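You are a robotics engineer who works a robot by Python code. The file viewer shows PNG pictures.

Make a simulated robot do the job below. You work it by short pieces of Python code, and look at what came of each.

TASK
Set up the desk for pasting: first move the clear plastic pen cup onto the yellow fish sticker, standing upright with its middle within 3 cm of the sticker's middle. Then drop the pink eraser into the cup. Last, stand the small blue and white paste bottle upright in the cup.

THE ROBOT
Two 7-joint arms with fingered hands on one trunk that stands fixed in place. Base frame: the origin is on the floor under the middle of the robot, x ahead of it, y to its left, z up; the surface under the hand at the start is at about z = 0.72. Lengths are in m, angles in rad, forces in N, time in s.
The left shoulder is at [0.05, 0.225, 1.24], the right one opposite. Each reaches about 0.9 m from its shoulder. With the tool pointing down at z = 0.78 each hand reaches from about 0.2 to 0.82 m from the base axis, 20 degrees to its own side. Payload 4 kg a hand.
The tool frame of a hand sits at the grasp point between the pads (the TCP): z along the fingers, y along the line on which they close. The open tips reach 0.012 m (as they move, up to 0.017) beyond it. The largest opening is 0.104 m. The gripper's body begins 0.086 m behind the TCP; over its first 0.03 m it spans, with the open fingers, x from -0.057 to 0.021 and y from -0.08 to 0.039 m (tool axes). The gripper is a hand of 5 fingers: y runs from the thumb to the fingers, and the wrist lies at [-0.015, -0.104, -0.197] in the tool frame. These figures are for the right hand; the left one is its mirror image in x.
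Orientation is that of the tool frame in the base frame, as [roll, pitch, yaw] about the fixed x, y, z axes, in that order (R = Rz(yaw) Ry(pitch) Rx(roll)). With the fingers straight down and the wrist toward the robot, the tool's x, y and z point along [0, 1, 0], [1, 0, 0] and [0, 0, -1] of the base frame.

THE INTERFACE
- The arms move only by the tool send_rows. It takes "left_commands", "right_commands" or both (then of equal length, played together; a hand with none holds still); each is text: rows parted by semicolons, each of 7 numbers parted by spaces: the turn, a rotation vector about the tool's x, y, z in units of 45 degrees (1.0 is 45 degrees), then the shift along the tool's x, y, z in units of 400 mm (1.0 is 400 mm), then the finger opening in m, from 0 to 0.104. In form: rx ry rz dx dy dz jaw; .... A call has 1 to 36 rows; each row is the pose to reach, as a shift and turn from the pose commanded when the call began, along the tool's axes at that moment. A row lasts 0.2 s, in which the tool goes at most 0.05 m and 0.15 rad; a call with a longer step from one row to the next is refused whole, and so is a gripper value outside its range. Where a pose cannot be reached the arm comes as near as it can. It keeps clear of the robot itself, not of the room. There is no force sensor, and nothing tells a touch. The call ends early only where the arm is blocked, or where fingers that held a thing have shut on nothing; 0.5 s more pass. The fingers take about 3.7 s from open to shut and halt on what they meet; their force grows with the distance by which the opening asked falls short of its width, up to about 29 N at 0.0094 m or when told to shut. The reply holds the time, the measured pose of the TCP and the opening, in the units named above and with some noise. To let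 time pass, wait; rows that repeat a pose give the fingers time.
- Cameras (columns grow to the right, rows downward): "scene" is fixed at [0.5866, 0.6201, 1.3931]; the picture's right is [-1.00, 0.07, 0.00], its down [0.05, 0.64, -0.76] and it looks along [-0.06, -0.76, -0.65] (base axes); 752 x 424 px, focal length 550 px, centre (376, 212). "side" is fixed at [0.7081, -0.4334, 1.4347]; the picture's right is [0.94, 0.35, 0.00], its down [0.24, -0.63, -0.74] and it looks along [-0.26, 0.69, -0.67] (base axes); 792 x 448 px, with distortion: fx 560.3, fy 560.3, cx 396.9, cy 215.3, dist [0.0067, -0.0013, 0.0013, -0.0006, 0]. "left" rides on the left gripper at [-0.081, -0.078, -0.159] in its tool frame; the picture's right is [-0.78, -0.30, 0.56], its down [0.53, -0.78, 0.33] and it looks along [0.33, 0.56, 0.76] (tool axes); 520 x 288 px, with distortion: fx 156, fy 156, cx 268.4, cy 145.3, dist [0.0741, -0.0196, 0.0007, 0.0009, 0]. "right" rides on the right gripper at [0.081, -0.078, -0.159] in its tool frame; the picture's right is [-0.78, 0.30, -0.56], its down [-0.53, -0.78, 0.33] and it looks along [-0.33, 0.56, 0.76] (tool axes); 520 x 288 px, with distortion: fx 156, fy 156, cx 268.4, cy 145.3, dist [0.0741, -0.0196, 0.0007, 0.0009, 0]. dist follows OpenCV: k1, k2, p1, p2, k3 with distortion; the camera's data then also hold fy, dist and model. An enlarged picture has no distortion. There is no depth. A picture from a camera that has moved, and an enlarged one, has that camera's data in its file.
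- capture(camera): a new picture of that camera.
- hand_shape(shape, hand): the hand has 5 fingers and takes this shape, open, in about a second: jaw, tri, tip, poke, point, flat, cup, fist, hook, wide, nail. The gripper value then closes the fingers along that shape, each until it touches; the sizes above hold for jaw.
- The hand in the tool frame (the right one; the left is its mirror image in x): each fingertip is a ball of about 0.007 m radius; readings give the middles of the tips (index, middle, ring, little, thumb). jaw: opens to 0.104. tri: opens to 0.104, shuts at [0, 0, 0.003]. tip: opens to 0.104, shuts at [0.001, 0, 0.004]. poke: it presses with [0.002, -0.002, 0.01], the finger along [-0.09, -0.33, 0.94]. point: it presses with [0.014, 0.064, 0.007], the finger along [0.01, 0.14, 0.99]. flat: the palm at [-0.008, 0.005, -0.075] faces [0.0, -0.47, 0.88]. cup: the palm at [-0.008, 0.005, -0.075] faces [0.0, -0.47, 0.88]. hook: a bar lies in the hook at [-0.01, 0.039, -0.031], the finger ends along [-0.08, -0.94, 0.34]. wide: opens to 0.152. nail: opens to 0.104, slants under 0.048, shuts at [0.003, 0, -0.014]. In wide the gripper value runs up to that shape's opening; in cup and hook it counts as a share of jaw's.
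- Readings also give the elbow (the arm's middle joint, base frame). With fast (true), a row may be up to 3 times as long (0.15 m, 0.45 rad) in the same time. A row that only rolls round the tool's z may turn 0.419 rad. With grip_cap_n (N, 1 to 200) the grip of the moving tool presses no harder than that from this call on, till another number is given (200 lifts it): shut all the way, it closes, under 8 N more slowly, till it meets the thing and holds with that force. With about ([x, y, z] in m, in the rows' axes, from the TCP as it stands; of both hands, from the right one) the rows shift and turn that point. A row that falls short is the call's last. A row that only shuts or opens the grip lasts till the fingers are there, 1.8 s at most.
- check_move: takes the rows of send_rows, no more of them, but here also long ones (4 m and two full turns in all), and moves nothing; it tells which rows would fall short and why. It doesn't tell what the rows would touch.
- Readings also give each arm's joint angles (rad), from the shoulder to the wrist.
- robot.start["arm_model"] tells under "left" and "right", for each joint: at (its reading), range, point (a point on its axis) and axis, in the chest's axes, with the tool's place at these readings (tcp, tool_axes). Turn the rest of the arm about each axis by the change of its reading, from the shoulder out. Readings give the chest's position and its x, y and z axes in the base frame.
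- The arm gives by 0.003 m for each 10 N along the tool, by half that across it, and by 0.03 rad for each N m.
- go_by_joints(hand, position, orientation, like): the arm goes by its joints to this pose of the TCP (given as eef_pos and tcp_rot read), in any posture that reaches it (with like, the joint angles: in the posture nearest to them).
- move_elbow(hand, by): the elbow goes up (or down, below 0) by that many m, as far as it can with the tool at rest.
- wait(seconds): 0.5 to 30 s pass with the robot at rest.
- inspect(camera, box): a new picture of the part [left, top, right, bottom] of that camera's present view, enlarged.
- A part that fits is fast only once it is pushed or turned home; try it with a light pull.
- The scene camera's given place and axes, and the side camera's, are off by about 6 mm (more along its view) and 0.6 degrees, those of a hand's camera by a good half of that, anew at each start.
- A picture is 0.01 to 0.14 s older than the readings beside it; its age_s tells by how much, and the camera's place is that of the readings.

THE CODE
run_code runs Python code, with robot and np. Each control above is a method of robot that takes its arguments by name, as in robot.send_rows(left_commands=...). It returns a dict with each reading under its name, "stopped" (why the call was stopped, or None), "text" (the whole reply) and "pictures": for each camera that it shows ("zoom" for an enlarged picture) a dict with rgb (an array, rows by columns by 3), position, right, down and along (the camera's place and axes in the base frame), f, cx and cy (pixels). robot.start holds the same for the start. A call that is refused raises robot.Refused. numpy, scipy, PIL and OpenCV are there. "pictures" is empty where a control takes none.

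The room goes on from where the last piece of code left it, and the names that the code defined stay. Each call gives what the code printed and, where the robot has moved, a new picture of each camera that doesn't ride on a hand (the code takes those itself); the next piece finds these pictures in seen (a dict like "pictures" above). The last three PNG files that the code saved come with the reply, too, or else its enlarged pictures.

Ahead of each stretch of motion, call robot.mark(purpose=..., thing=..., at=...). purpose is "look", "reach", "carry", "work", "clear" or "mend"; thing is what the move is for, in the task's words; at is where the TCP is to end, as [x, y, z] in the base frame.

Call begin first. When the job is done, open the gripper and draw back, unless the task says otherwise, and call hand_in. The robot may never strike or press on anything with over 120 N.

Request:
begin()

```text
The code runs in /workdir/runs/start0.
time_s: 0.0
left_eef_pos: [0.4854, 0.2835, 1.0754]
left_tcp_rot: [-3.14, 0.0, 1.68]
left_width: 0.1038
left_shape: jaw
left_fingertips: [[-0.0067, 0.0578, 0.0033], [0.0117, 0.0593, 0.0038], [0.0276, 0.0601, -0.0007], [0.0426, 0.0574, -0.0195], [-0.0007, -0.0596, 0.0014]]
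left_joint angles: [0.798, 1.012, -0.525, 2.225, 0.89, -1.71, 0.902]
left_elbow: [0.2015, 0.5184, 1.1163]
right_eef_pos: [0.5548, -0.1595, 1.0406]
right_tcp_rot: [3.141, 0.0, 1.68]
right_width: 0.1037
right_shape: jaw
right_fingertips: [[0.0061, 0.0577, 0.0032], [-0.0109, 0.0588, 0.004], [-0.0285, 0.0587, -0.0005], [-0.043, 0.0568, -0.0188], [0.0001, -0.059, 0.0016]]
right_joint angles: [1.072, 0.744, -0.949, 1.991, 0.81, -1.555, 0.881]
right_elbow: [0.2886, -0.4499, 1.123]
chest position: [-0.0003, -0.0001, 1.2396]
chest axes: [[1.0, 0.0, 0.0], [0.0, 1.0, 0.0], [0.0, 0.0, 1.0]]
at 0 s; pictures: scene, side
```

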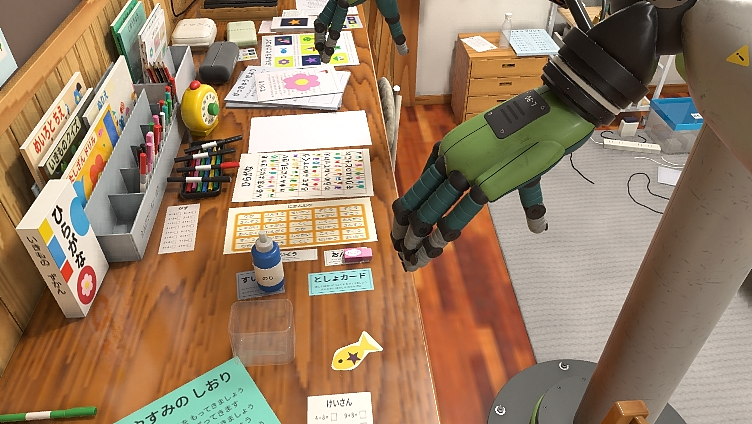

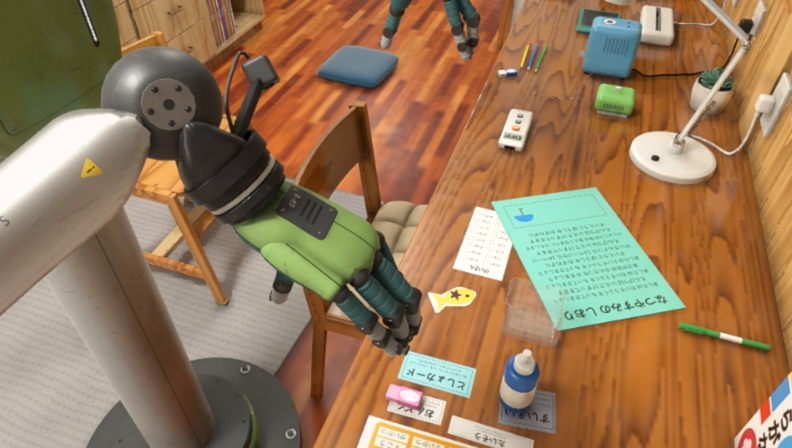

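```python
from PIL import Image
import json
print(robot.start.keys())
print(robot.start['arm_model'])
for k,p in robot.start['pictures'].items():
    print(k,{a:b for a,b in p.items() if a!='rgb'})
z1=robot.inspect(camera='scene',box=[200,210,420,390])
z2=robot.inspect(camera='side',box=[370,250,610,440])
for z in (z1,z2):
    print({a:(b if a!='rgb' else b.shape) for a,b in z['pictures']['zoom'].items()})
Image.fromarray(z1['pictures']['zoom']['rgb']).save('z1.png')
Image.fromarray(z2['pictures']['zoom']['rgb']).save('z2.png')
```

```text
dict_keys(['stopped', 'text', 'time_s', 'left_eef_pos', 'left_tcp_rot', 'left_width', 'left_shape', 'left_fingertips', 'left_joint angles', 'left_elbow', 'right_eef_pos', 'right_tcp_rot', 'right_width', 'right_shape', 'right_fingertips', 'right_joint angles', 'right_elbow', 'chest position', 'chest axes', 'pictures', 'arm_model'])
{'left': {'at': [0.79727, 1.01194, -0.52534, 2.22599, 0.89029, -1.71095, 0.90181], 'range': [[-1.15192, 2.96706], [-0.40143, 2.56563], [-2.56563, 2.56563], [0.03491, 2.51327], [-2.86234, 2.86234], [-2.00713, 2.00713], [-3.00197, 3.00197]], 'point': [[0.05, 0.155, 0.0], [0.05, 0.225, 0.0], [0.0898, 0.314, -0.0389], [0.2009, 0.5164, -0.1232], [0.2697, 0.4498, -0.0744], [0.3795, 0.2866, 0.0335], [0.4124, 0.2902, -0.0104]], 'axis': [[0.0, -1.0, 0.0], [0.6987, 0.0, 0.7154], [-0.3793, -0.8479, 0.3704], [0.1744, -0.4587, -0.8713], [-0.4893, 0.7275, -0.4809], [-0.5545, -0.6852, -0.4723], [-0.5982, -0.0665, 0.7986]], 'slides': [False, False, False, False, False, False, False], 'tcp': [0.485, 0.2832, -0.1637], 'tool_axes': [[-0.11, 0.9939, 0.0004], [0.9939, 0.11, 0.0], [0.0, 0.0004, -1.0]]}, 'right': {'at': [1.07233, 0.74386, -0.94946, 1.99212, 0.80913, -1.55474, 0.88139], 'range': [[-1.15192, 2.96706], [-0.40143, 2.56563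], [-2.56563, 2.56563], [0.03491, 2.51327], [-2.86234, 2.86234], [-2.00713, 2.00713], [-3.00197, 3.00197]], 'point': [[0.05, -0.155, 0.0], [0.05, -0.225, 0.0], [0.1179, -0.2961, -0.0369], [0.2914, -0.4501, -0.1181], [0.355, -0.3706, -0.0834], [0.4517, -0.186, -0.0003], [0.4846, -0.1824, -0.0443]], 'axis': [[0.0, -1.0, 0.0], [-0.478, 0.0, -0.8784], [0.6463, -0.6772, -0.3517], [0.0424, -0.4283, 0.9026], [0.431, 0.8229, 0.3703], [0.6816, -0.5658, 0.464], [0.5982, 0.0655, -0.7987]], 'slides': [False, False, False, False, False, False, False], 'tcp': [0.5539, -0.1597, -0.1976], 'tool_axes': [[-0.1083, 0.9941, 0.0005], [0.9941, 0.1083, -0.0001], [-0.0001, 0.0004, -1.0]]}}
scene {'position': array([0.5866, 0.6201, 1.3931]), 'right': array([-0.9973,  0.0732,  0.    ]), 'down': array([ 0.0473,  0.6448, -0.7629]), 'along': array([-0.0558, -0.7608, -0.6466]), 'f': 550.2, 'cx': 376.0, 'cy': 212.0, 'age_s': 0.043}
right {'position': array([ 0.4671, -0.087 ,  1.2   ]), 'right': array([ 0.3782, -0.7391,  0.5573]), 'down': array([-0.7139, -0.6161, -0.3326]), 'along': array([ 0.5893, -0.272 , -0.7607]), 'f': 156.0, 'cx': 268.4, 'cy': 145.3, 'fy': 156.0, 'dist': array([ 0.0741, -0.0196,  0.0007,  0.0009,  0.    ]), 'model': 'radial', 'age_s': 0.048}
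left {'position': array([0.4164, 0.1936, 1.2348]), 'right': array([-0.2092, -0.8043, -0.5562]), 'down': array([-0.8312,  0.4458, -0.3321]), 'along': array([ 0.5151,  0.3929, -0.7618]), 'f': 156.0, 'cx': 268.4, 'cy': 145.3, 'fy': 156.0, 'dist': array([ 0.0741, -0.0196,  0.0007,  0.0009,  0.    ]), 'model': 'radial', 'age_s': 0.039}
side {'position': array([ 0.7081, -0.4334,  1.4347]), 'right': array([0.9362, 0.3516, 0.    ]), 'down': array([ 0.2363, -0.6292, -0.7405]), 'along': array([-0.2604,  0.6932, -0.6721]), 'f': 560.3, 'cx': 396.9, 'cy': 215.3, 'fy': 560.3, 'dist': array([ 0.0067, -0.0013,  0.0013, -0.0006,  0.    ]), 'model': 'radial', 'age_s': 0.041}
{'position': array([0.5866, 0.6201, 1.3931]), 'right': array([-0.9973,  0.0732,  0.    ]), 'down': array([ 0.0473,  0.6448, -0.7629]), 'along': array([-0.0558, -0.7608, -0.6466]), 'f': 1296.1, 'cx': 531.5, 'cy': 4.7, 'age_s': 0.043, 'rgb': (424, 752, 3)}
{'position': array([ 0.7081, -0.4334,  1.4347]), 'right': array([0.9362, 0.3516, 0.    ]), 'down': array([ 0.2363, -0.6292, -0.7405]), 'along': array([-0.2604,  0.6932, -0.6721]), 'f': 1321.7, 'cx': 176.3, 'cy': -81.5, 'age_s': 0.041, 'rgb': (447, 792, 3)}
at 0 s; pictures: z1.png, z2.png
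```

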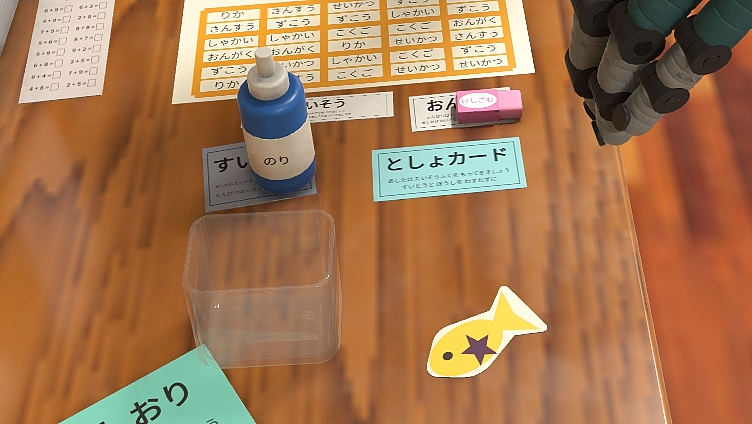

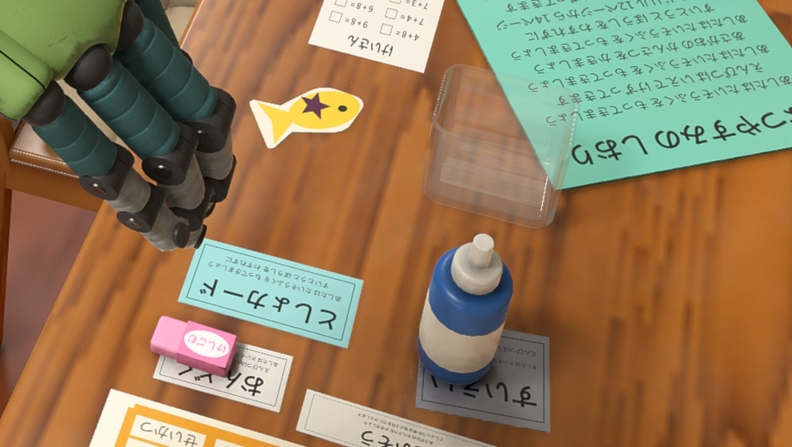

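```python
import cv2
Z={}
def zoom(name,cam,box,save=True):
    z=robot.inspect(camera=cam,box=box)['pictures']['zoom']; Z[name]=z
    if save: Image.fromarray(z['rgb']).save(name+'.png')
    return z
zoom('cupA','scene',[200,290,335,372])
zoom('cupB','side',[470,272,600,352])
im=np.vstack([robot.start['pictures']['left']['rgb'],robot.start['pictures']['right']['rgb']])
Image.fromarray(im).resize((1040,1152)).save('hands.png')
```

```text
at 0 s; pictures: cupA.png, cupB.png, hands.png
```

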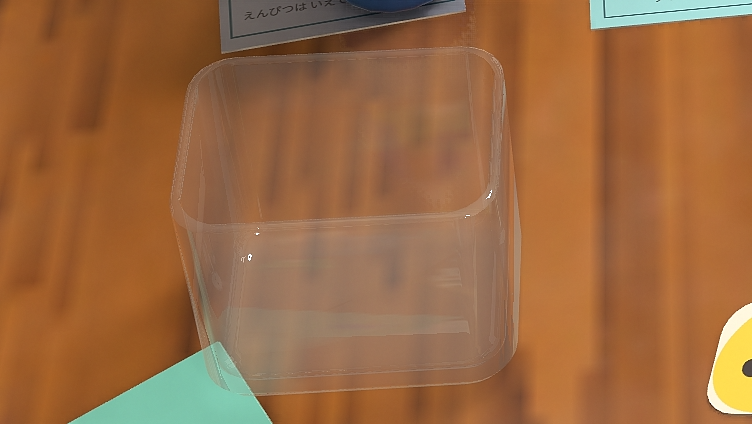

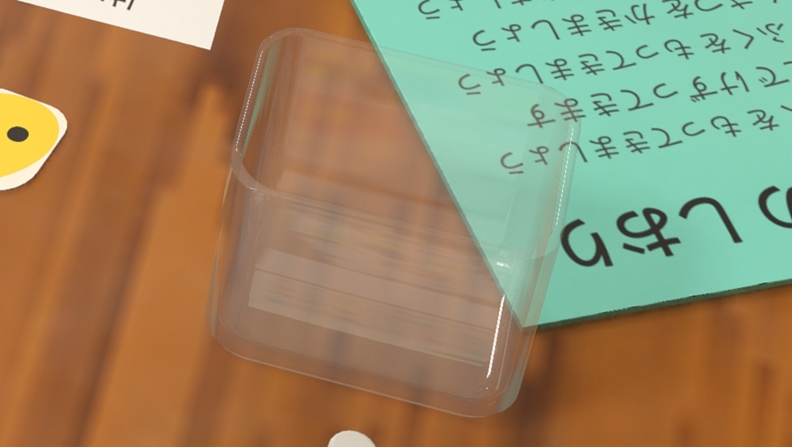

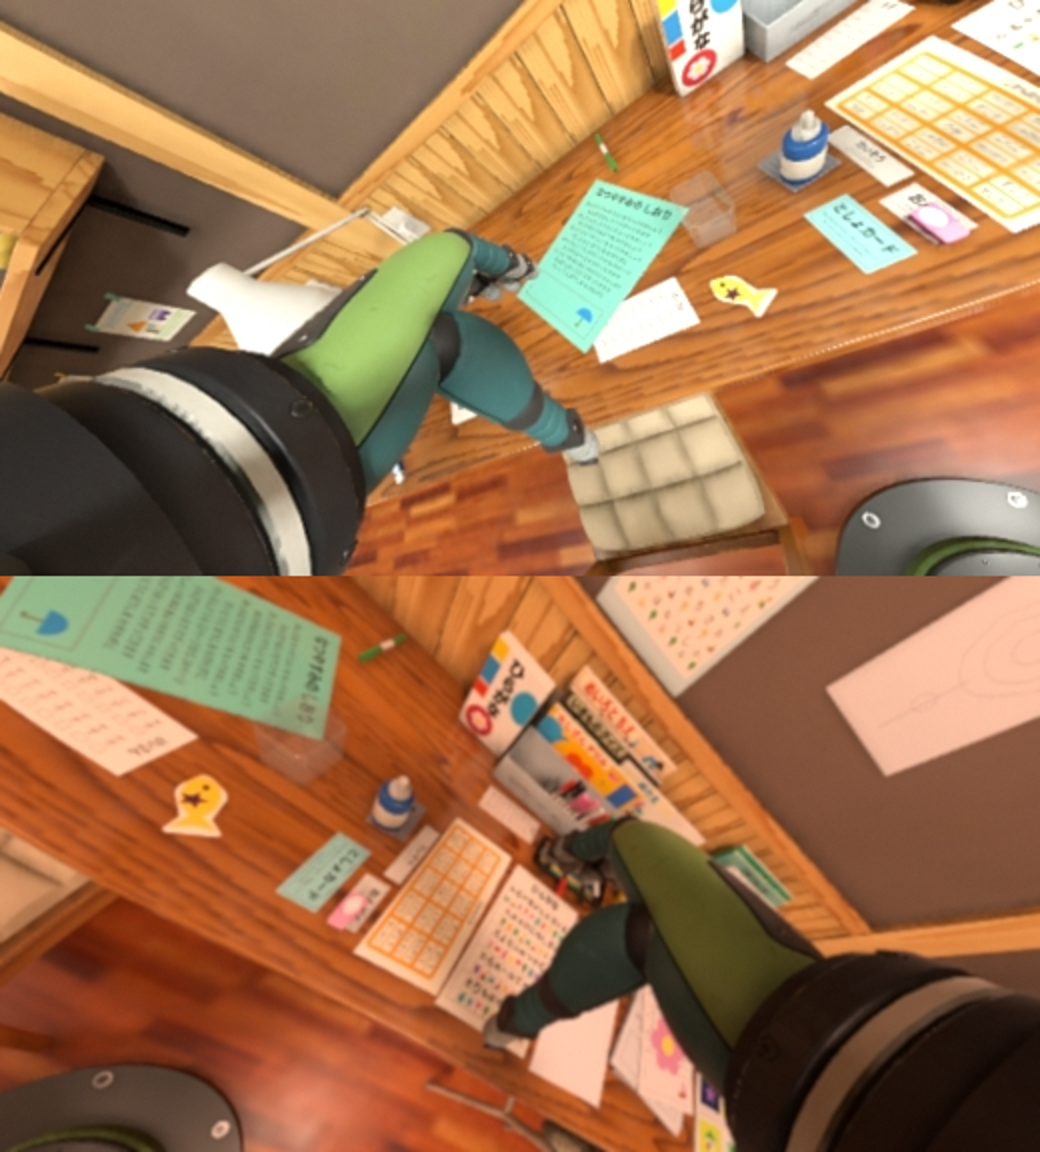

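```python
Z['z1']=z1['pictures']['zoom'];Z['z2']=z2['pictures']['zoom']
def ray(c,u,v):
    if c.get('dist') is not None:
        K=np.array([[c['f'],0,c['cx']],[0,c.get('fy',c['f']),c['cy']],[0,0,1]])
        x,y=cv2.undistortPointsIter(np.array([[[u,v]]],float),K,np.array(c['dist'],float),None,None,(3,100,1e-9))[0,0]
    else: x,y=(u-c['cx'])/c['f'],(v-c['cy'])/c.get('fy',c['f'])
    d=x*np.array(c['right'])+y*np.array(c['down'])+np.array(c['along'])
    return np.array(c['position']),d/np.linalg.norm(d)
def onz(c,u,v,z):
    o,d=ray(c,u,v); return o+d*(z-o[2])/d[2]
def tri(*obs):
    A=np.zeros((3,3));b=np.zeros(3);rs=[ray(*o) for o in obs]
    for o,d in rs:
        M=np.eye(3)-np.outer(d,d);A+=M;b+=M@o
    p=np.linalg.solve(A,b)
    return p,[round(float(np.linalg.norm(np.cross(p-o,d))),4) for o,d in rs]
def proj(c,P):
    P=np.atleast_2d(P)-np.array(c['position'])
    R=np.array([c['right'],c['down'],c['along']]);Q=P@R.T
    x=Q[:,0]/Q[:,2];y=Q[:,1]/Q[:,2]
    if c.get('dist') is not None:
        k1,k2,p1,p2,k3=c['dist'];r=x*x+y*y;s=1+k1*r+k2*r*r+k3*r**3
        x,y=x*s+2*p1*x*y+p2*(r+2*x*x),y*s+p1*(r+2*y*y)+2*p2*x*y
    return np.c_[c['cx']+c['f']*x,c['cy']+c.get('fy',c['f'])*y]
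np.set_printoptions(precision=4,suppress=True)
pairs={'eye':((447,356),(343,108)),'star':((478,348),(314,104)),'tail1':((504,286),(271,148)),'tail2':((547,329),(250,101)),
'card1':((372,150),(348,347)),'card2':((519,137),(178,300)),'card3':((527,187),(202,237)),'card4':((374,202),(364,280)),
'tip':((263,52),(484,242)),'green':((204,344),(556,189)),'grey':((202,148),(550,432)),'grey2':((205,212),(549,337))}
for k,(a,b) in pairs.items(): print(k,*tri((Z['z1'],*a),(Z['z2'],*b)))
zoom('botA','scene',[205,225,335,300]);zoom('botB','side',[455,343,590,420])
zoom('erA','scene',[325,235,390,275],False);zoom('erB','side',[370,377,440,417],False)
Image.fromarray(np.vstack([Z['erA']['rgb'][:,:752],Z['erB']['rgb'][:,:752]])).save('er.png')
print(Z['erA']['rgb'].shape)
```

```text
eye [0.6065 0.1574 0.7242] [0.0026, 0.0026]
star [0.5872 0.1534 0.7247] [0.0023, 0.0023]
tail1 [0.5696 0.1076 0.7235] [0.0032, 0.0032]
tail2 [0.5443 0.1418 0.7232] [0.0024, 0.0024]
card1 [ 0.6561 -0.017   0.724 ] [0.0035, 0.0035]
card2 [ 0.5515 -0.0223  0.7233] [0.0032, 0.0032]
card3 [0.5495 0.0253 0.7233] [0.0036, 0.0036]
card4 [0.6537 0.0307 0.7233] [0.0033, 0.0033]
tip [0.7156 0.0005 0.8377] [0.0033, 0.0033]
green [0.7541 0.1387 0.7257] [0.003, 0.003]
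grey [ 0.7759 -0.0282  0.724 ] [0.0034, 0.0034]
grey2 [0.7665 0.0311 0.7236] [0.0031, 0.0031]
(424, 752, 3)
at 0 s; pictures: botA.png, botB.png, er.png
```

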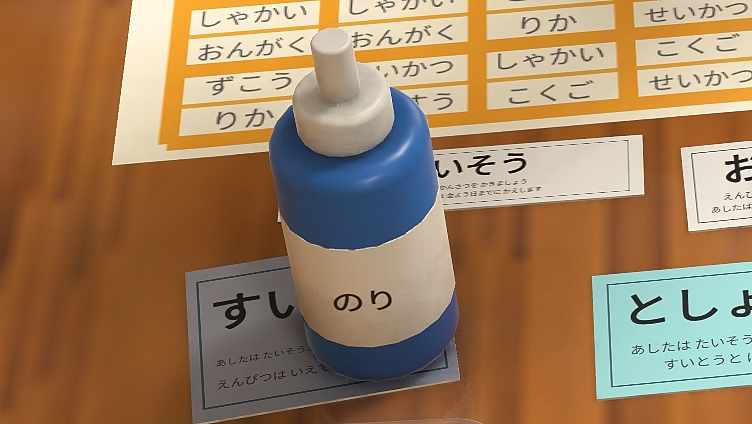

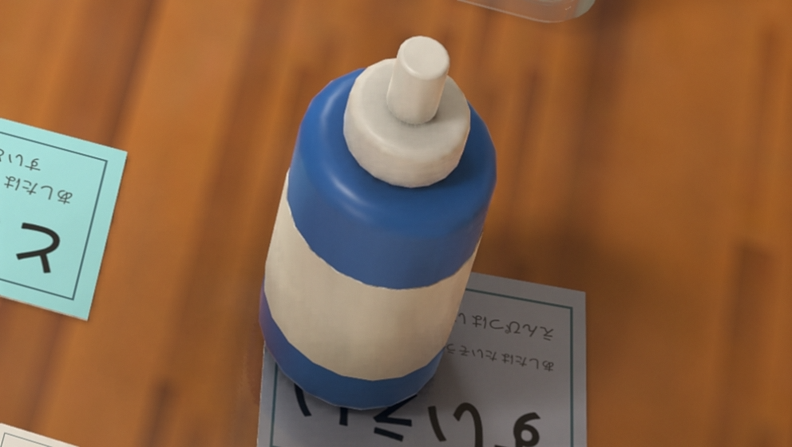

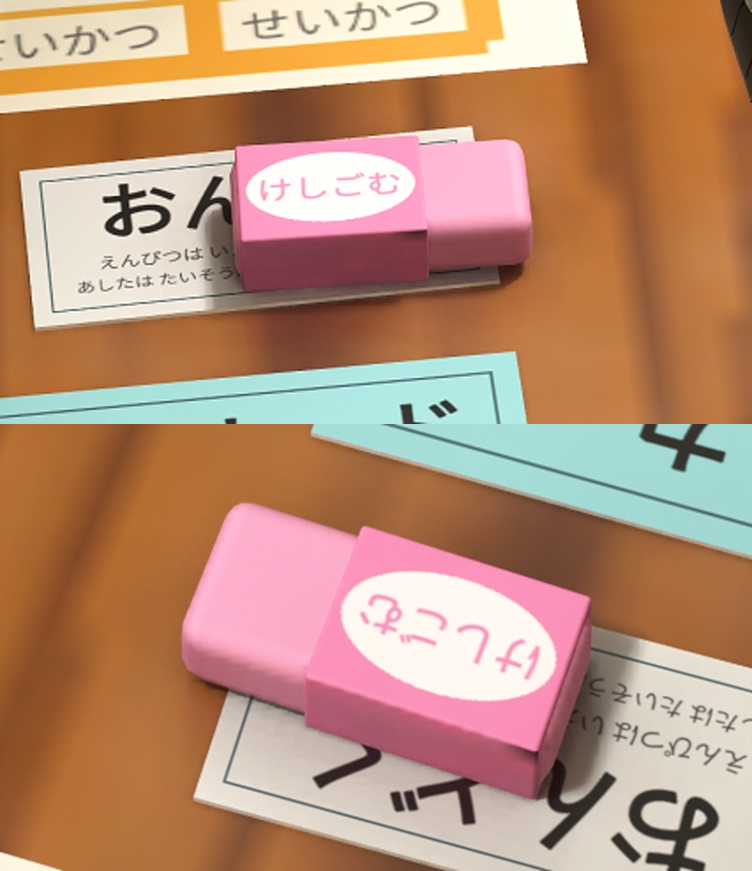

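```python
zoom('L1','left',[320,40,520,175],False);zoom('R1','right',[60,50,260,190],False)
for k in ('L1','R1'):
    print(Z[k]['rgb'].shape,Z[k]['f'])
    Image.fromarray(Z[k]['rgb']).resize((1560,864),Image.BICUBIC).save(k+'.png')
```

```text
(289, 520, 3) 343.3
(289, 520, 3) 327.6
at 0 s; pictures: L1.png, R1.png
```

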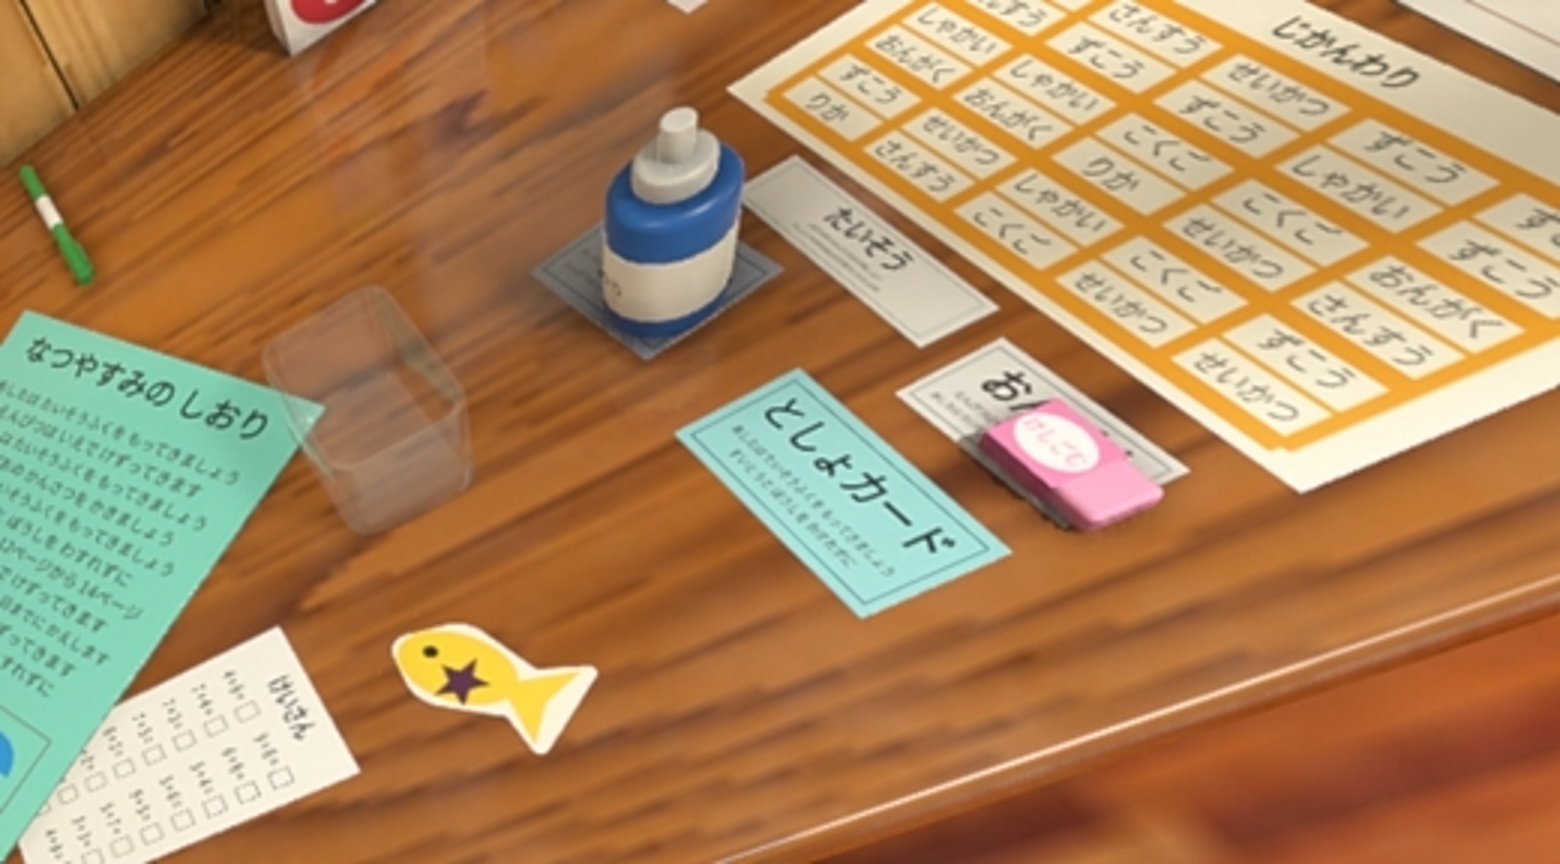

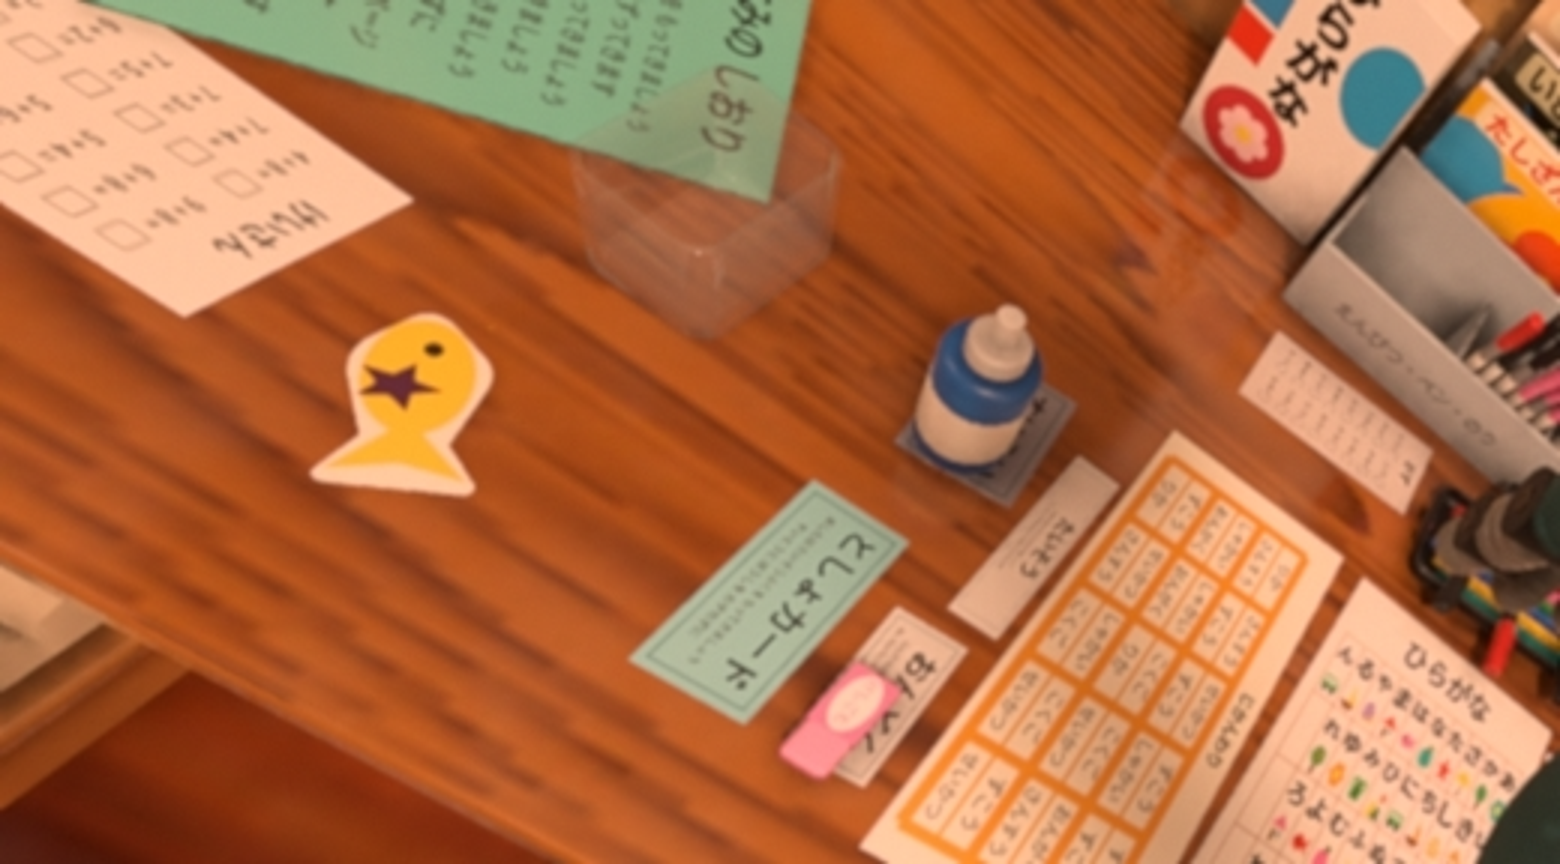

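```python
from scipy.spatial.transform import Rotation as Rot
from scipy.optimize import least_squares
def big(u,v): return ((u+.5)/3-.5,(v+.5)*289/864-.5)
obs=[]
for k,(a,b) in pairs.items(): obs+=[(k,'scene',Z['z1'],a,1.0),(k,'side',Z['z2'],b,1.0)]
Lp={'eye':(430,652),'star':(461,682),'card1':(800,367),'card2':(1013,552),'card3':(864,618),'card4':(675,433),'tip':(679,119),'green':(326,409),'grey2':(530,273),'tt1':(726,90),'tt2':(1300,493),'ke1':(279,626),'ke2':(360,771),'green2':(26,310),'on1':(1003,337),'on2':(895,392)}
Rp={'eye':(434,349),'star':(399,385),'card1':(909,542),'card2':(744,724),'card3':(629,659),'card4':(814,479),'tip':(1011,316),'green':(770,203),'grey':(1077,403),'tt1':(1174,431),'tt2':(861,846),'ke1':(414,201),'ke2':(186,317),'on1':(968,650),'on2':(899,606)}
for k,a in Lp.items(): obs.append((k,'left',Z['L1'],big(*a),0.6))
for k,a in Rp.items(): obs.append((k,'right',Z['R1'],big(*a),0.6))
S0=robot.start['pictures']
obs+=[('tt1','scene',Z['z1'],(172,104),1),('tt2','scene',Z['z1'],(535,73),1),('tt2','side',Z['z2'],(111,390),1),('ke1','side',Z['z2'],(424,72),1),('ke2','side',Z['z2'],(308,43),1),
('ke1','scene',S0['scene'],(307,396),1),('ke2','scene',S0['scene'],(370,391),1),('green2','side',S0['side'],(685,308),1),('on1','side',Z['z2'],(280,412),1),('on2','side',Z['z2'],(294,356),1),('on1','scene',Z['erA'],(20,171),2),('on2','scene',Z['erA'],(35,328),2)]
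cams=['scene','side','left','right'];names=sorted({o[0] for o in obs})
def adj(c,d):
    c2=dict(c);R=Rot.from_rotvec(d[3:]).as_matrix()
    c2['position']=np.array(c['position'])+d[:3]
    for k in('right','down','along'):c2[k]=R@np.array(c[k])
    return c2
P0=np.array([tri(*[(o[2],*o[3]) for o in obs if o[0]==n])[0] for n in names])
sig={'scene':[.005]*3+[.008]*3,'side':[.005]*3+[.008]*3,'left':[.003]*3+[.005]*3,'right':[.003]*3+[.005]*3}
def res(x):
    D=x[:24].reshape(4,6);P=x[25:].reshape(-1,3);r=[]
    for n,cn,c,uv,s in obs: r+=list((proj(adj(c,D[cams.index(cn)]),P[names.index(n)])[0]-uv)/s)
    for i,cn in enumerate(cams): r+=list(D[i]/sig[cn])
    for i,n in enumerate(names):
        if n not in('tip','green','green2'): r.append((P[i,2]-x[24])/0.0005)
    return np.array(r)
s=least_squares(res,np.r_[np.zeros(24),.722,P0.ravel()],loss='soft_l1')
D=dict(zip(cams,s.x[:24].reshape(4,6)));print(D,s.x[24],np.abs(s.fun).max(),np.std(s.fun))
PT=dict(zip(names,s.x[25:].reshape(-1,3)))
for k in PT:print(k,PT[k])
cov=np.linalg.inv(s.jac.T@s.jac);print(np.sqrt(np.diag(cov))[24:28])
```

```text
{'scene': array([ 0.0046,  0.0001, -0.0041, -0.002 , -0.003 ,  0.0036]), 'side': array([-0.0011, -0.0003, -0.0012, -0.0039, -0.0014, -0.0053]), 'left': array([-0.0002,  0.0007, -0.0003,  0.0012, -0.001 , -0.0003]), 'right': array([-0.0007, -0.0006,  0.0023,  0.0023,  0.002 ,  0.005 ])} 0.7199996549730606 1.2861496388274438 0.4033888602791526
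card1 [ 0.6617 -0.0195  0.7203]
card2 [ 0.5571 -0.0246  0.7202]
card3 [0.5548 0.0228 0.72  ]
card4 [0.6594 0.0285 0.72  ]
eye [0.6122 0.1554 0.7201]
green [0.76   0.1365 0.7211]
green2 [0.9444 0.2526 0.7202]
grey [ 0.7817 -0.03    0.7201]
grey2 [0.7722 0.0291 0.7199]
ke1 [0.6574 0.2073 0.7199]
ke2 [0.5728 0.2057 0.7199]
on1 [ 0.6358 -0.0716  0.7201]
on2 [ 0.6335 -0.0357  0.7201]
star [0.5932 0.151  0.7202]
tail1 [0.5753 0.1053 0.72  ]
tail2 [0.5501 0.1395 0.7199]
tip [ 0.7209 -0.001   0.8342]
tt1 [ 0.8092 -0.0771  0.7199]
tt2 [ 0.5411 -0.0913  0.7195]
[0.0044 0.0027 0.0024 0.0045]
at 0 s; pictures: none, as the robot has not moved
```

```python
camof={'z1':'scene','z2':'side','cupA':'scene','cupB':'side','botA':'scene','botB':'side','erA':'scene','erB':'side','L1':'left','R1':'right'}
C={k:adj(Z[k],D[camof[k]]) for k in camof}
# eraser sleeve top corners
for a,b in [((236,146),(538,750-424)),((417,136),(305,678-424)),((427,230),(364,527-424)),((241,240),(591,597-424))]:
    print('sleeve',*tri((C['erA'],*a),(C['erB'],*b)))
print('end',onz(C['erA'],522,141,.731),onz(C['erA'],532,225,.731),onz(C['erB'],183,632-424,.731),onz(C['erB'],236,504-424,.731))
print('bottom',onz(C['erA'],244,290,.7203),onz(C['erB'],538,797-424,.7203))
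def rrect(cx,cy,a,b,r,yaw,z,n=12):
    pts=[]
    for i,(sx,sy) in enumerate([(1,1),(-1,1),(-1,-1),(1,-1)]):
        for t in np.linspace(0,np.pi/2,n)+i*np.pi/2: pts.append([sx*(a-r)+r*np.cos(t),sy*(b-r)+r*np.sin(t)])
    pts=np.array(pts+[pts[0]]);c,s=np.cos(yaw),np.sin(yaw)
    pts=pts@np.array([[c,s],[-s,c]])+[cx,cy]
    return np.c_[pts,np.full(len(pts),z)]
def dpoly(p,poly):
    a=poly[:-1];b=poly[1:];d=b-a;t=np.clip(((p-a)*d).sum(1)/((d*d).sum(1)+1e-12),0,1)
    return np.linalg.norm(a+t[:,None]*d-p,axis=1).min()
topo={'cupA':[(260,54),(350,50),(450,46),(490,52),(504,80),(501,150),(497,195),(470,216),(350,222),(240,229),(190,225),(172,205),(180,140),(188,85),(210,62)],
'cupB':[(290,28),(262,42),(246,100),(231,160),(245,188),(340,36),(450,62),(550,86),(580,115),(570,180),(556,245)],
'L1':[big(*p) for p in[(263,352),(315,313),(372,286),(420,337),(462,395),(410,432),(345,468),(300,415)]],
'R1':[big(*p) for p in[(572,148),(720,68),(838,155),(790,200),(705,252)]]}
boto={'cupA':[(215,380),(250,394),(350,390),(460,383),(500,372),(517,345),(520,280)],'cupB':[(210,325),(228,352),(350,386),(470,416),(505,408)],
'L1':[big(*p) for p in[(365,534),(420,513),(468,483)]],'R1':[big(*p) for p in[(595,270),(650,308),(705,338),(770,297),(828,252)]]}
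def cupres(x):
    cx,cy,a,b,r,yaw,h,tp=x;rr=[]
    for k,ps in topo.items():
        poly=proj(C[k],rrect(cx,cy,a,b,r,yaw,.72+h));rr+=[dpoly(np.array(p),poly)*3000/C[k]['f']*(.4 if k in('L1','R1') else 1) for p in ps]
    for k,ps in boto.items():
        poly=proj(C[k],rrect(cx,cy,a-tp,b-tp,r,yaw,.7205));rr+=[dpoly(np.array(p),poly)*3000/C[k]['f']*(.4 if k in('L1','R1') else 1) for p in ps]
    return rr
s=least_squares(cupres,[.72,.12,.04,.03,.01,0,.07,0.001],x_scale=[.01]*5+[.1,.01,.01],loss='soft_l1',f_scale=3);print(s.x,np.round(s.fun,1));cup=s.x
def draw(c,polys,sc=1,col=(0,255,0)):
    im=cv2.resize(np.ascontiguousarray(c['rgb']),None,fx=sc,fy=sc,interpolation=cv2.INTER_CUBIC)
    for P in polys: cv2.polylines(im,[np.round(((proj(c,P)+.5)*sc-.5)*16).astype(np.int32)],False,col,1,cv2.LINE_AA,4)
    return im
def cuppolys(x):
    cx,cy,a,b,r,yaw,h,tp=x
    return [rrect(cx,cy,a,b,r,yaw,.72+h),rrect(cx,cy,a-tp,b-tp,r,yaw,.7205)]
def stack(ims,name):
    w=max(i.shape[1] for i in ims)
    Image.fromarray(np.vstack([np.pad(i,((0,0),(0,w-i.shape[1]),(0,0))) for i in ims])).save(name)
stack([draw(C[k],cuppolys(cup)) for k in('cupA','cupB')],'o1.png')
stack([draw(C[k],cuppolys(cup),2) for k in('L1','R1')],'o2.png')
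```

```text
sleeve [ 0.6    -0.0627  0.7317] [0.0002, 0.0002]
sleeve [ 0.5705 -0.0634  0.7314] [0.0004, 0.0004]
sleeve [ 0.5701 -0.0417  0.7314] [0.0002, 0.0002]
sleeve [ 0.5997 -0.0412  0.7317] [0.0003, 0.0003]
end [ 0.5539 -0.0612  0.731 ] [ 0.5536 -0.0419  0.731 ] [ 0.5539 -0.0626  0.731 ] [ 0.5538 -0.044   0.731 ]
bottom [ 0.5999 -0.0413  0.7203] [ 0.6001 -0.0625  0.7203]
[0.7173 0.1274 0.0421 0.0287 0.01   0.0101 0.0751 0.002 ] [ 4.4  2.7  0.3  1.   3.1  3.5  4.7  3.6  0.5  0.8  6.3  3.6  1.5  0.1
  2.6  3.1  0.3  0.3  2.2  9.4  0.7  1.3  2.9  0.4  1.2  0.7  0.2  0.9
  0.1  1.1  2.3  6.   0.2  2.4  2.6  0.3  4.6  0.1  3.1 11.9  0.7  1.6
  2.3  0.5  0.1  0.6  4.1  0.5  0.6  2.6  8.2  0.1  3.8  3.6  1.6  6.6
  4.8  3.2 10.5]
at 0 s; pictures: o1.png, o2.png
```

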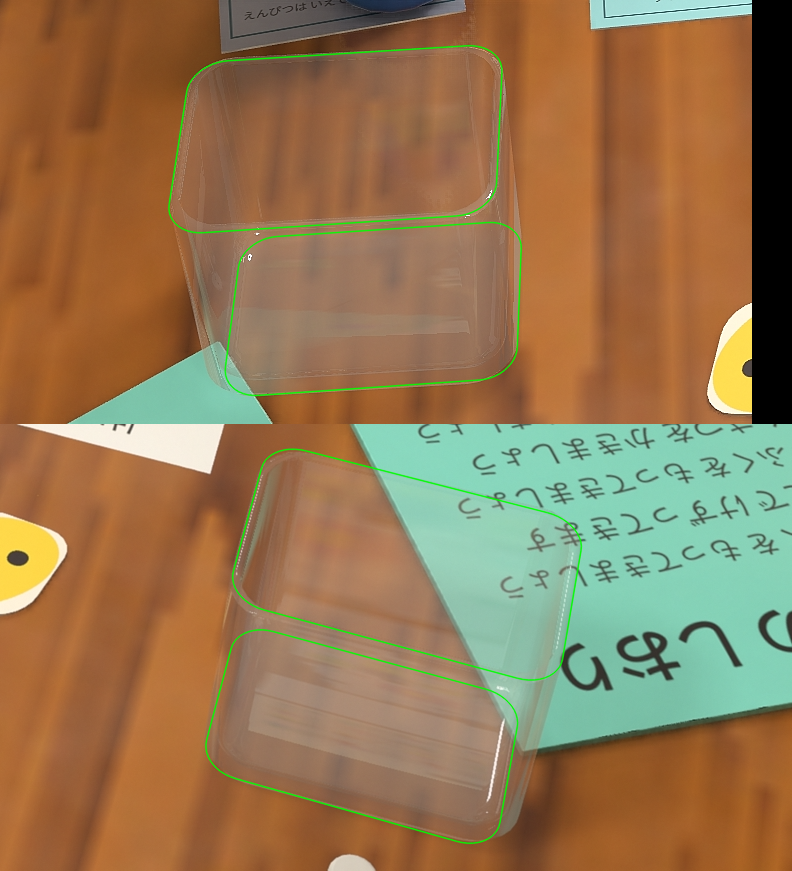

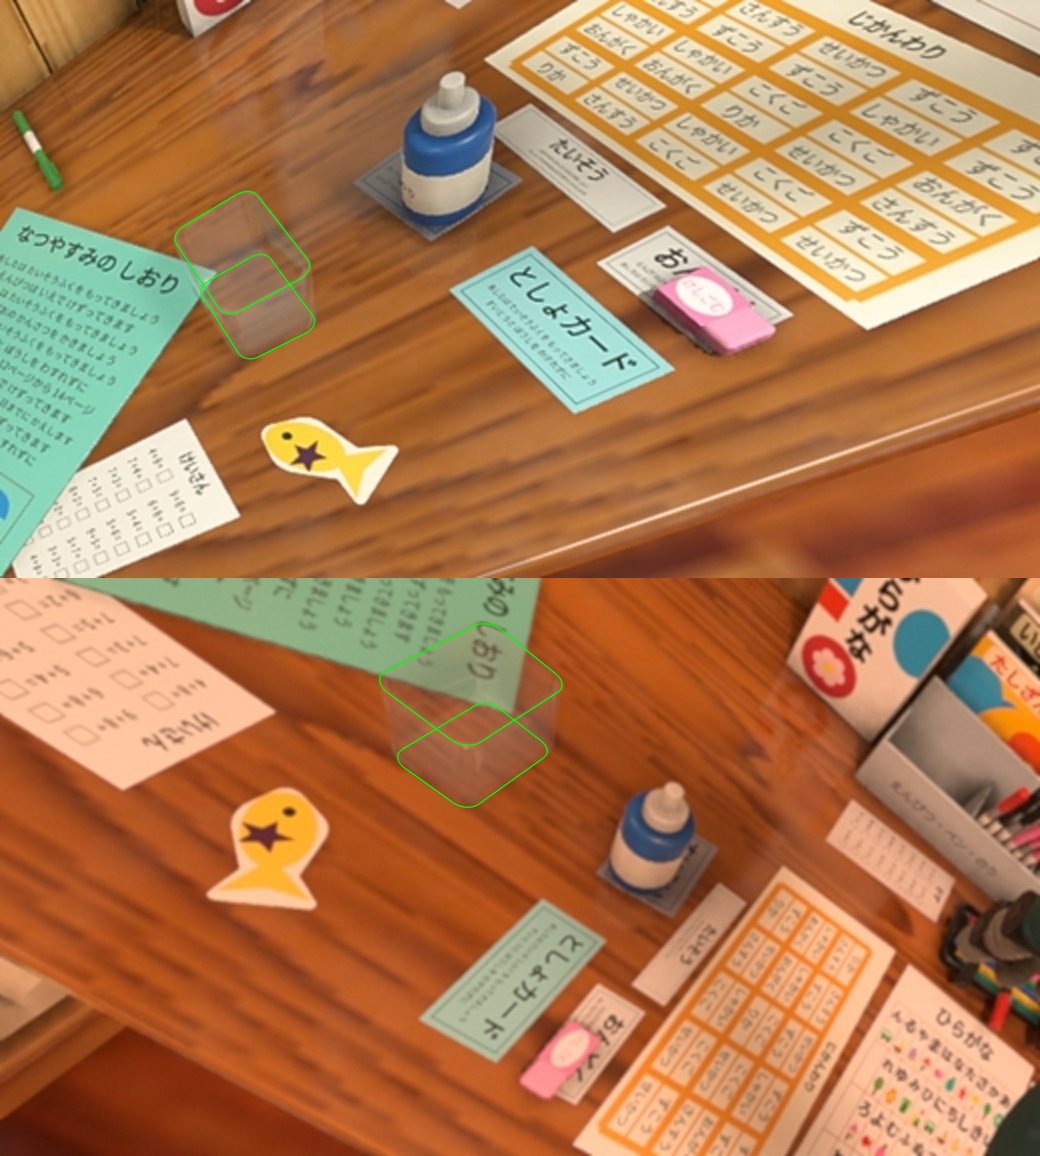

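```python
zoom('botL','left',[375,48,430,100],False);zoom('botR','right',[170,93,225,138],False)
camof.update(botL='left',botR='right');C={k:adj(Z[k],D[camof[k]]) for k in camof}
print(tri((C['botA'],330,41),(C['botB'],423,57)))
def ell(cx,cy,a,b,yaw,z):
    t=np.linspace(0,2*np.pi,61);c,s=np.cos(yaw),np.sin(yaw)
    p=np.c_[a*np.cos(t),b*np.sin(t)]@np.array([[c,s],[-s,c]])+[cx,cy]
    return np.c_[p,np.full(61,z)]
bx,by=.7212,-.0012
pol=[ell(bx,by,.0225,.0225,0,z) for z in(.722,.795)]+[ell(bx,by,.0135,.0135,0,z) for z in(.804,.816)]+[ell(bx,by,.0055,.0055,0,.834)]
stack([draw(C[k],pol) for k in('botA','botB')],'o1.png')
stack([draw(C[k],pol,2) for k in('botL','botR')],'o2.png')
```

```text
(array([ 0.7209, -0.0011,  0.8339]), [0.0003, 0.0003])
at 0 s; pictures: o1.png, o2.png
```

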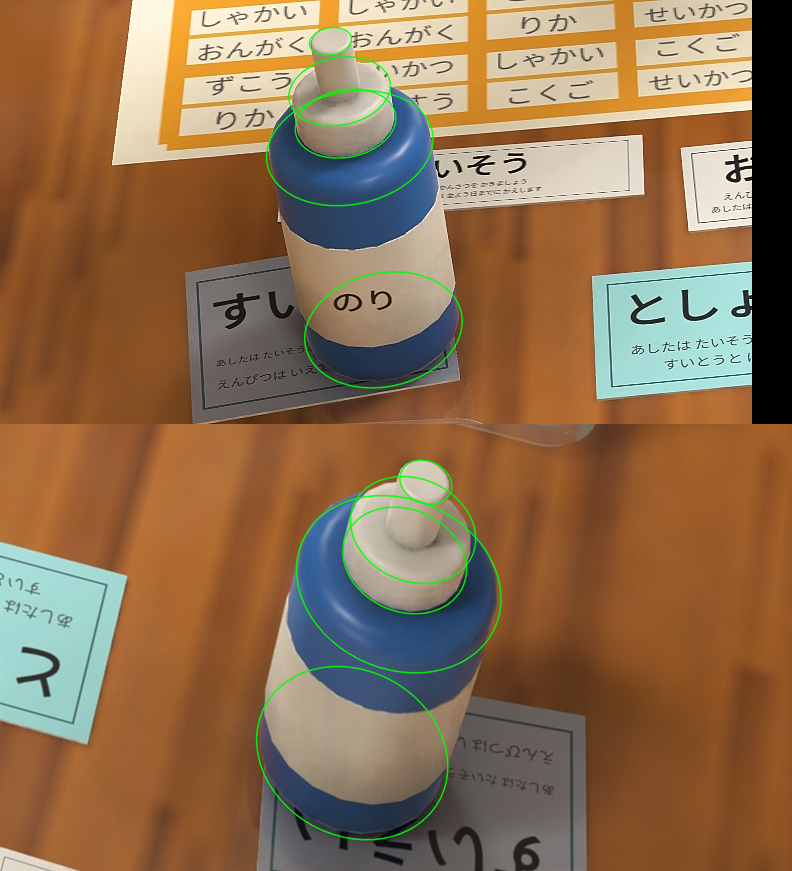

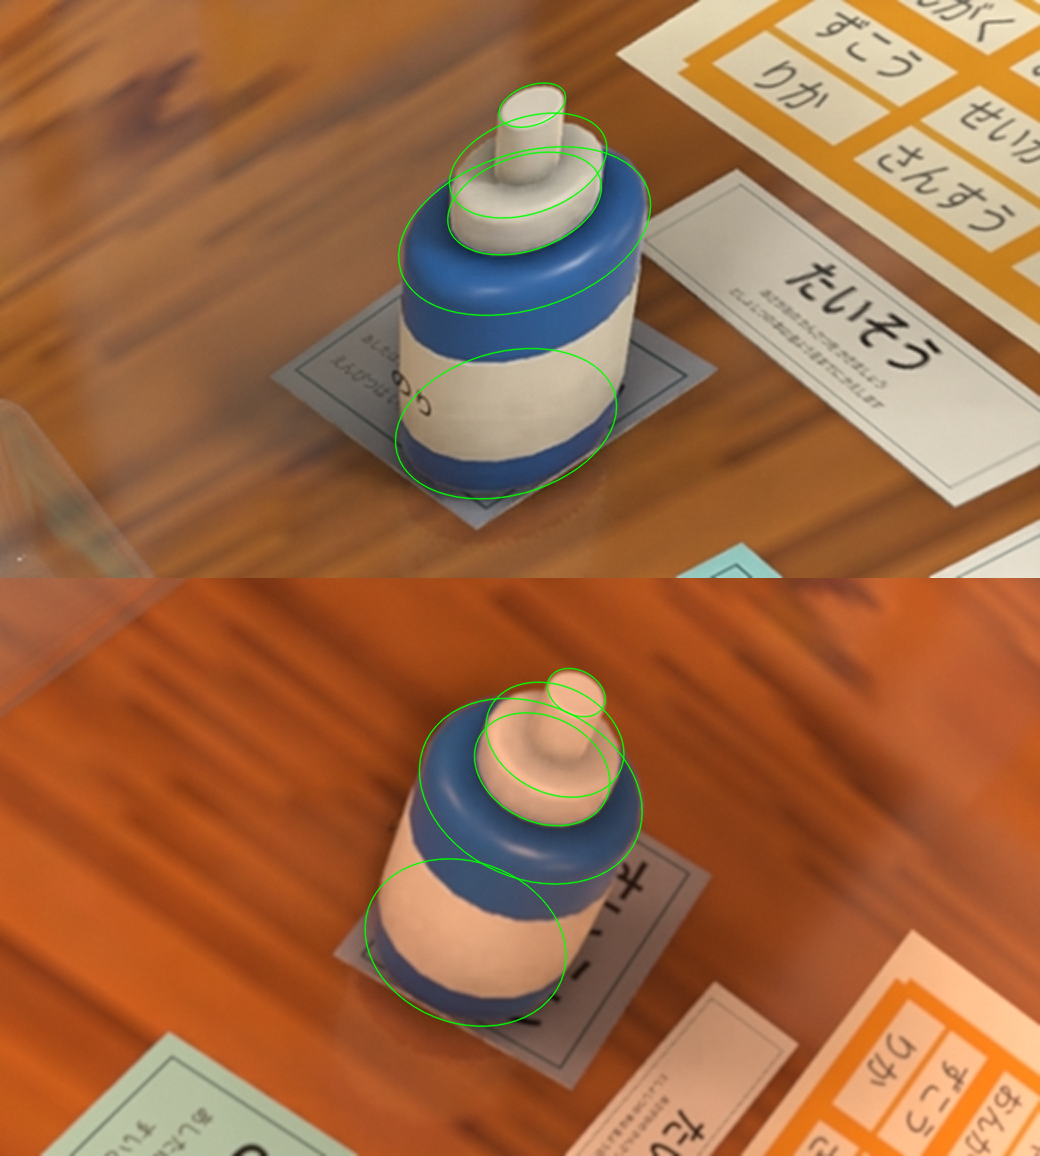

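```python
def zavg(name,cam,box,n=4,d=None):
    zs=[robot.inspect(camera=cam,box=[int(b) for b in box])['pictures']['zoom'] for i in range(n)]
    z=dict(zs[-1]);z['rgb']=np.mean([q['rgb'] for q in zs],0).round().astype(np.uint8)
    for k in('position','right','down','along'): z[k]=np.mean([q[k] for q in zs],0)
    Z[name]=z;camof[name]=cam;C[name]=adj(z,D[cam] if d is None else d);return C[name]
def rect(c,x0,x1,y0,y1,z,res=0.000125,enh=True,grid=0.01):
    xs=np.arange(x0,x1,res);ys=np.arange(y1,y0,-res);X,Y=np.meshgrid(xs,ys)
    uv=proj(c,np.c_[X.ravel(),Y.ravel(),np.full(X.size,z)]).astype(np.float32)
    im=cv2.remap(np.ascontiguousarray(c['rgb']),uv[:,0].reshape(X.shape),uv[:,1].reshape(X.shape),cv2.INTER_CUBIC)
    if enh:
        f=im.astype(np.float32);b=cv2.GaussianBlur(f,(0,0),20);im=np.clip(b+(f-b)*4,0,255).astype(np.uint8)
    for x in np.arange(np.ceil(x0/grid)*grid,x1,grid):
        u=int(round((x-x0)/res));cv2.line(im,(u,0),(u,12),(0,0,255),1);cv2.putText(im,'%.2f'%x,(u-15,26),0,.4,(255,255,255),1)
    for y in np.arange(np.ceil(y0/grid)*grid,y1,grid):
        v=int(round((y1-y)/res));cv2.line(im,(0,v),(12,v),(0,0,255),1);cv2.putText(im,'%.2f'%y,(14,v+4),0,.4,(255,255,255),1)
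    return im
zavg('cupA','scene',[200,295,325,370]);zavg('cupB','side',[470,274,602,350])
stack([rect(C[k],.66,.78,.09,.165,.795) for k in('cupA','cupB')],'o1.png')
zavg('cupL','left',[325,80,380,128]);zavg('cupR','right',[120,62,182,110])
stack([rect(C[k],.66,.78,.09,.165,.795) for k in('cupL','cupR')],'o2.png')
stack([draw(C[k],[],2) for k in('cupL','cupR')],'o3.png')
```

```text
at 0 s; pictures: o1.png, o2.png, o3.png
```

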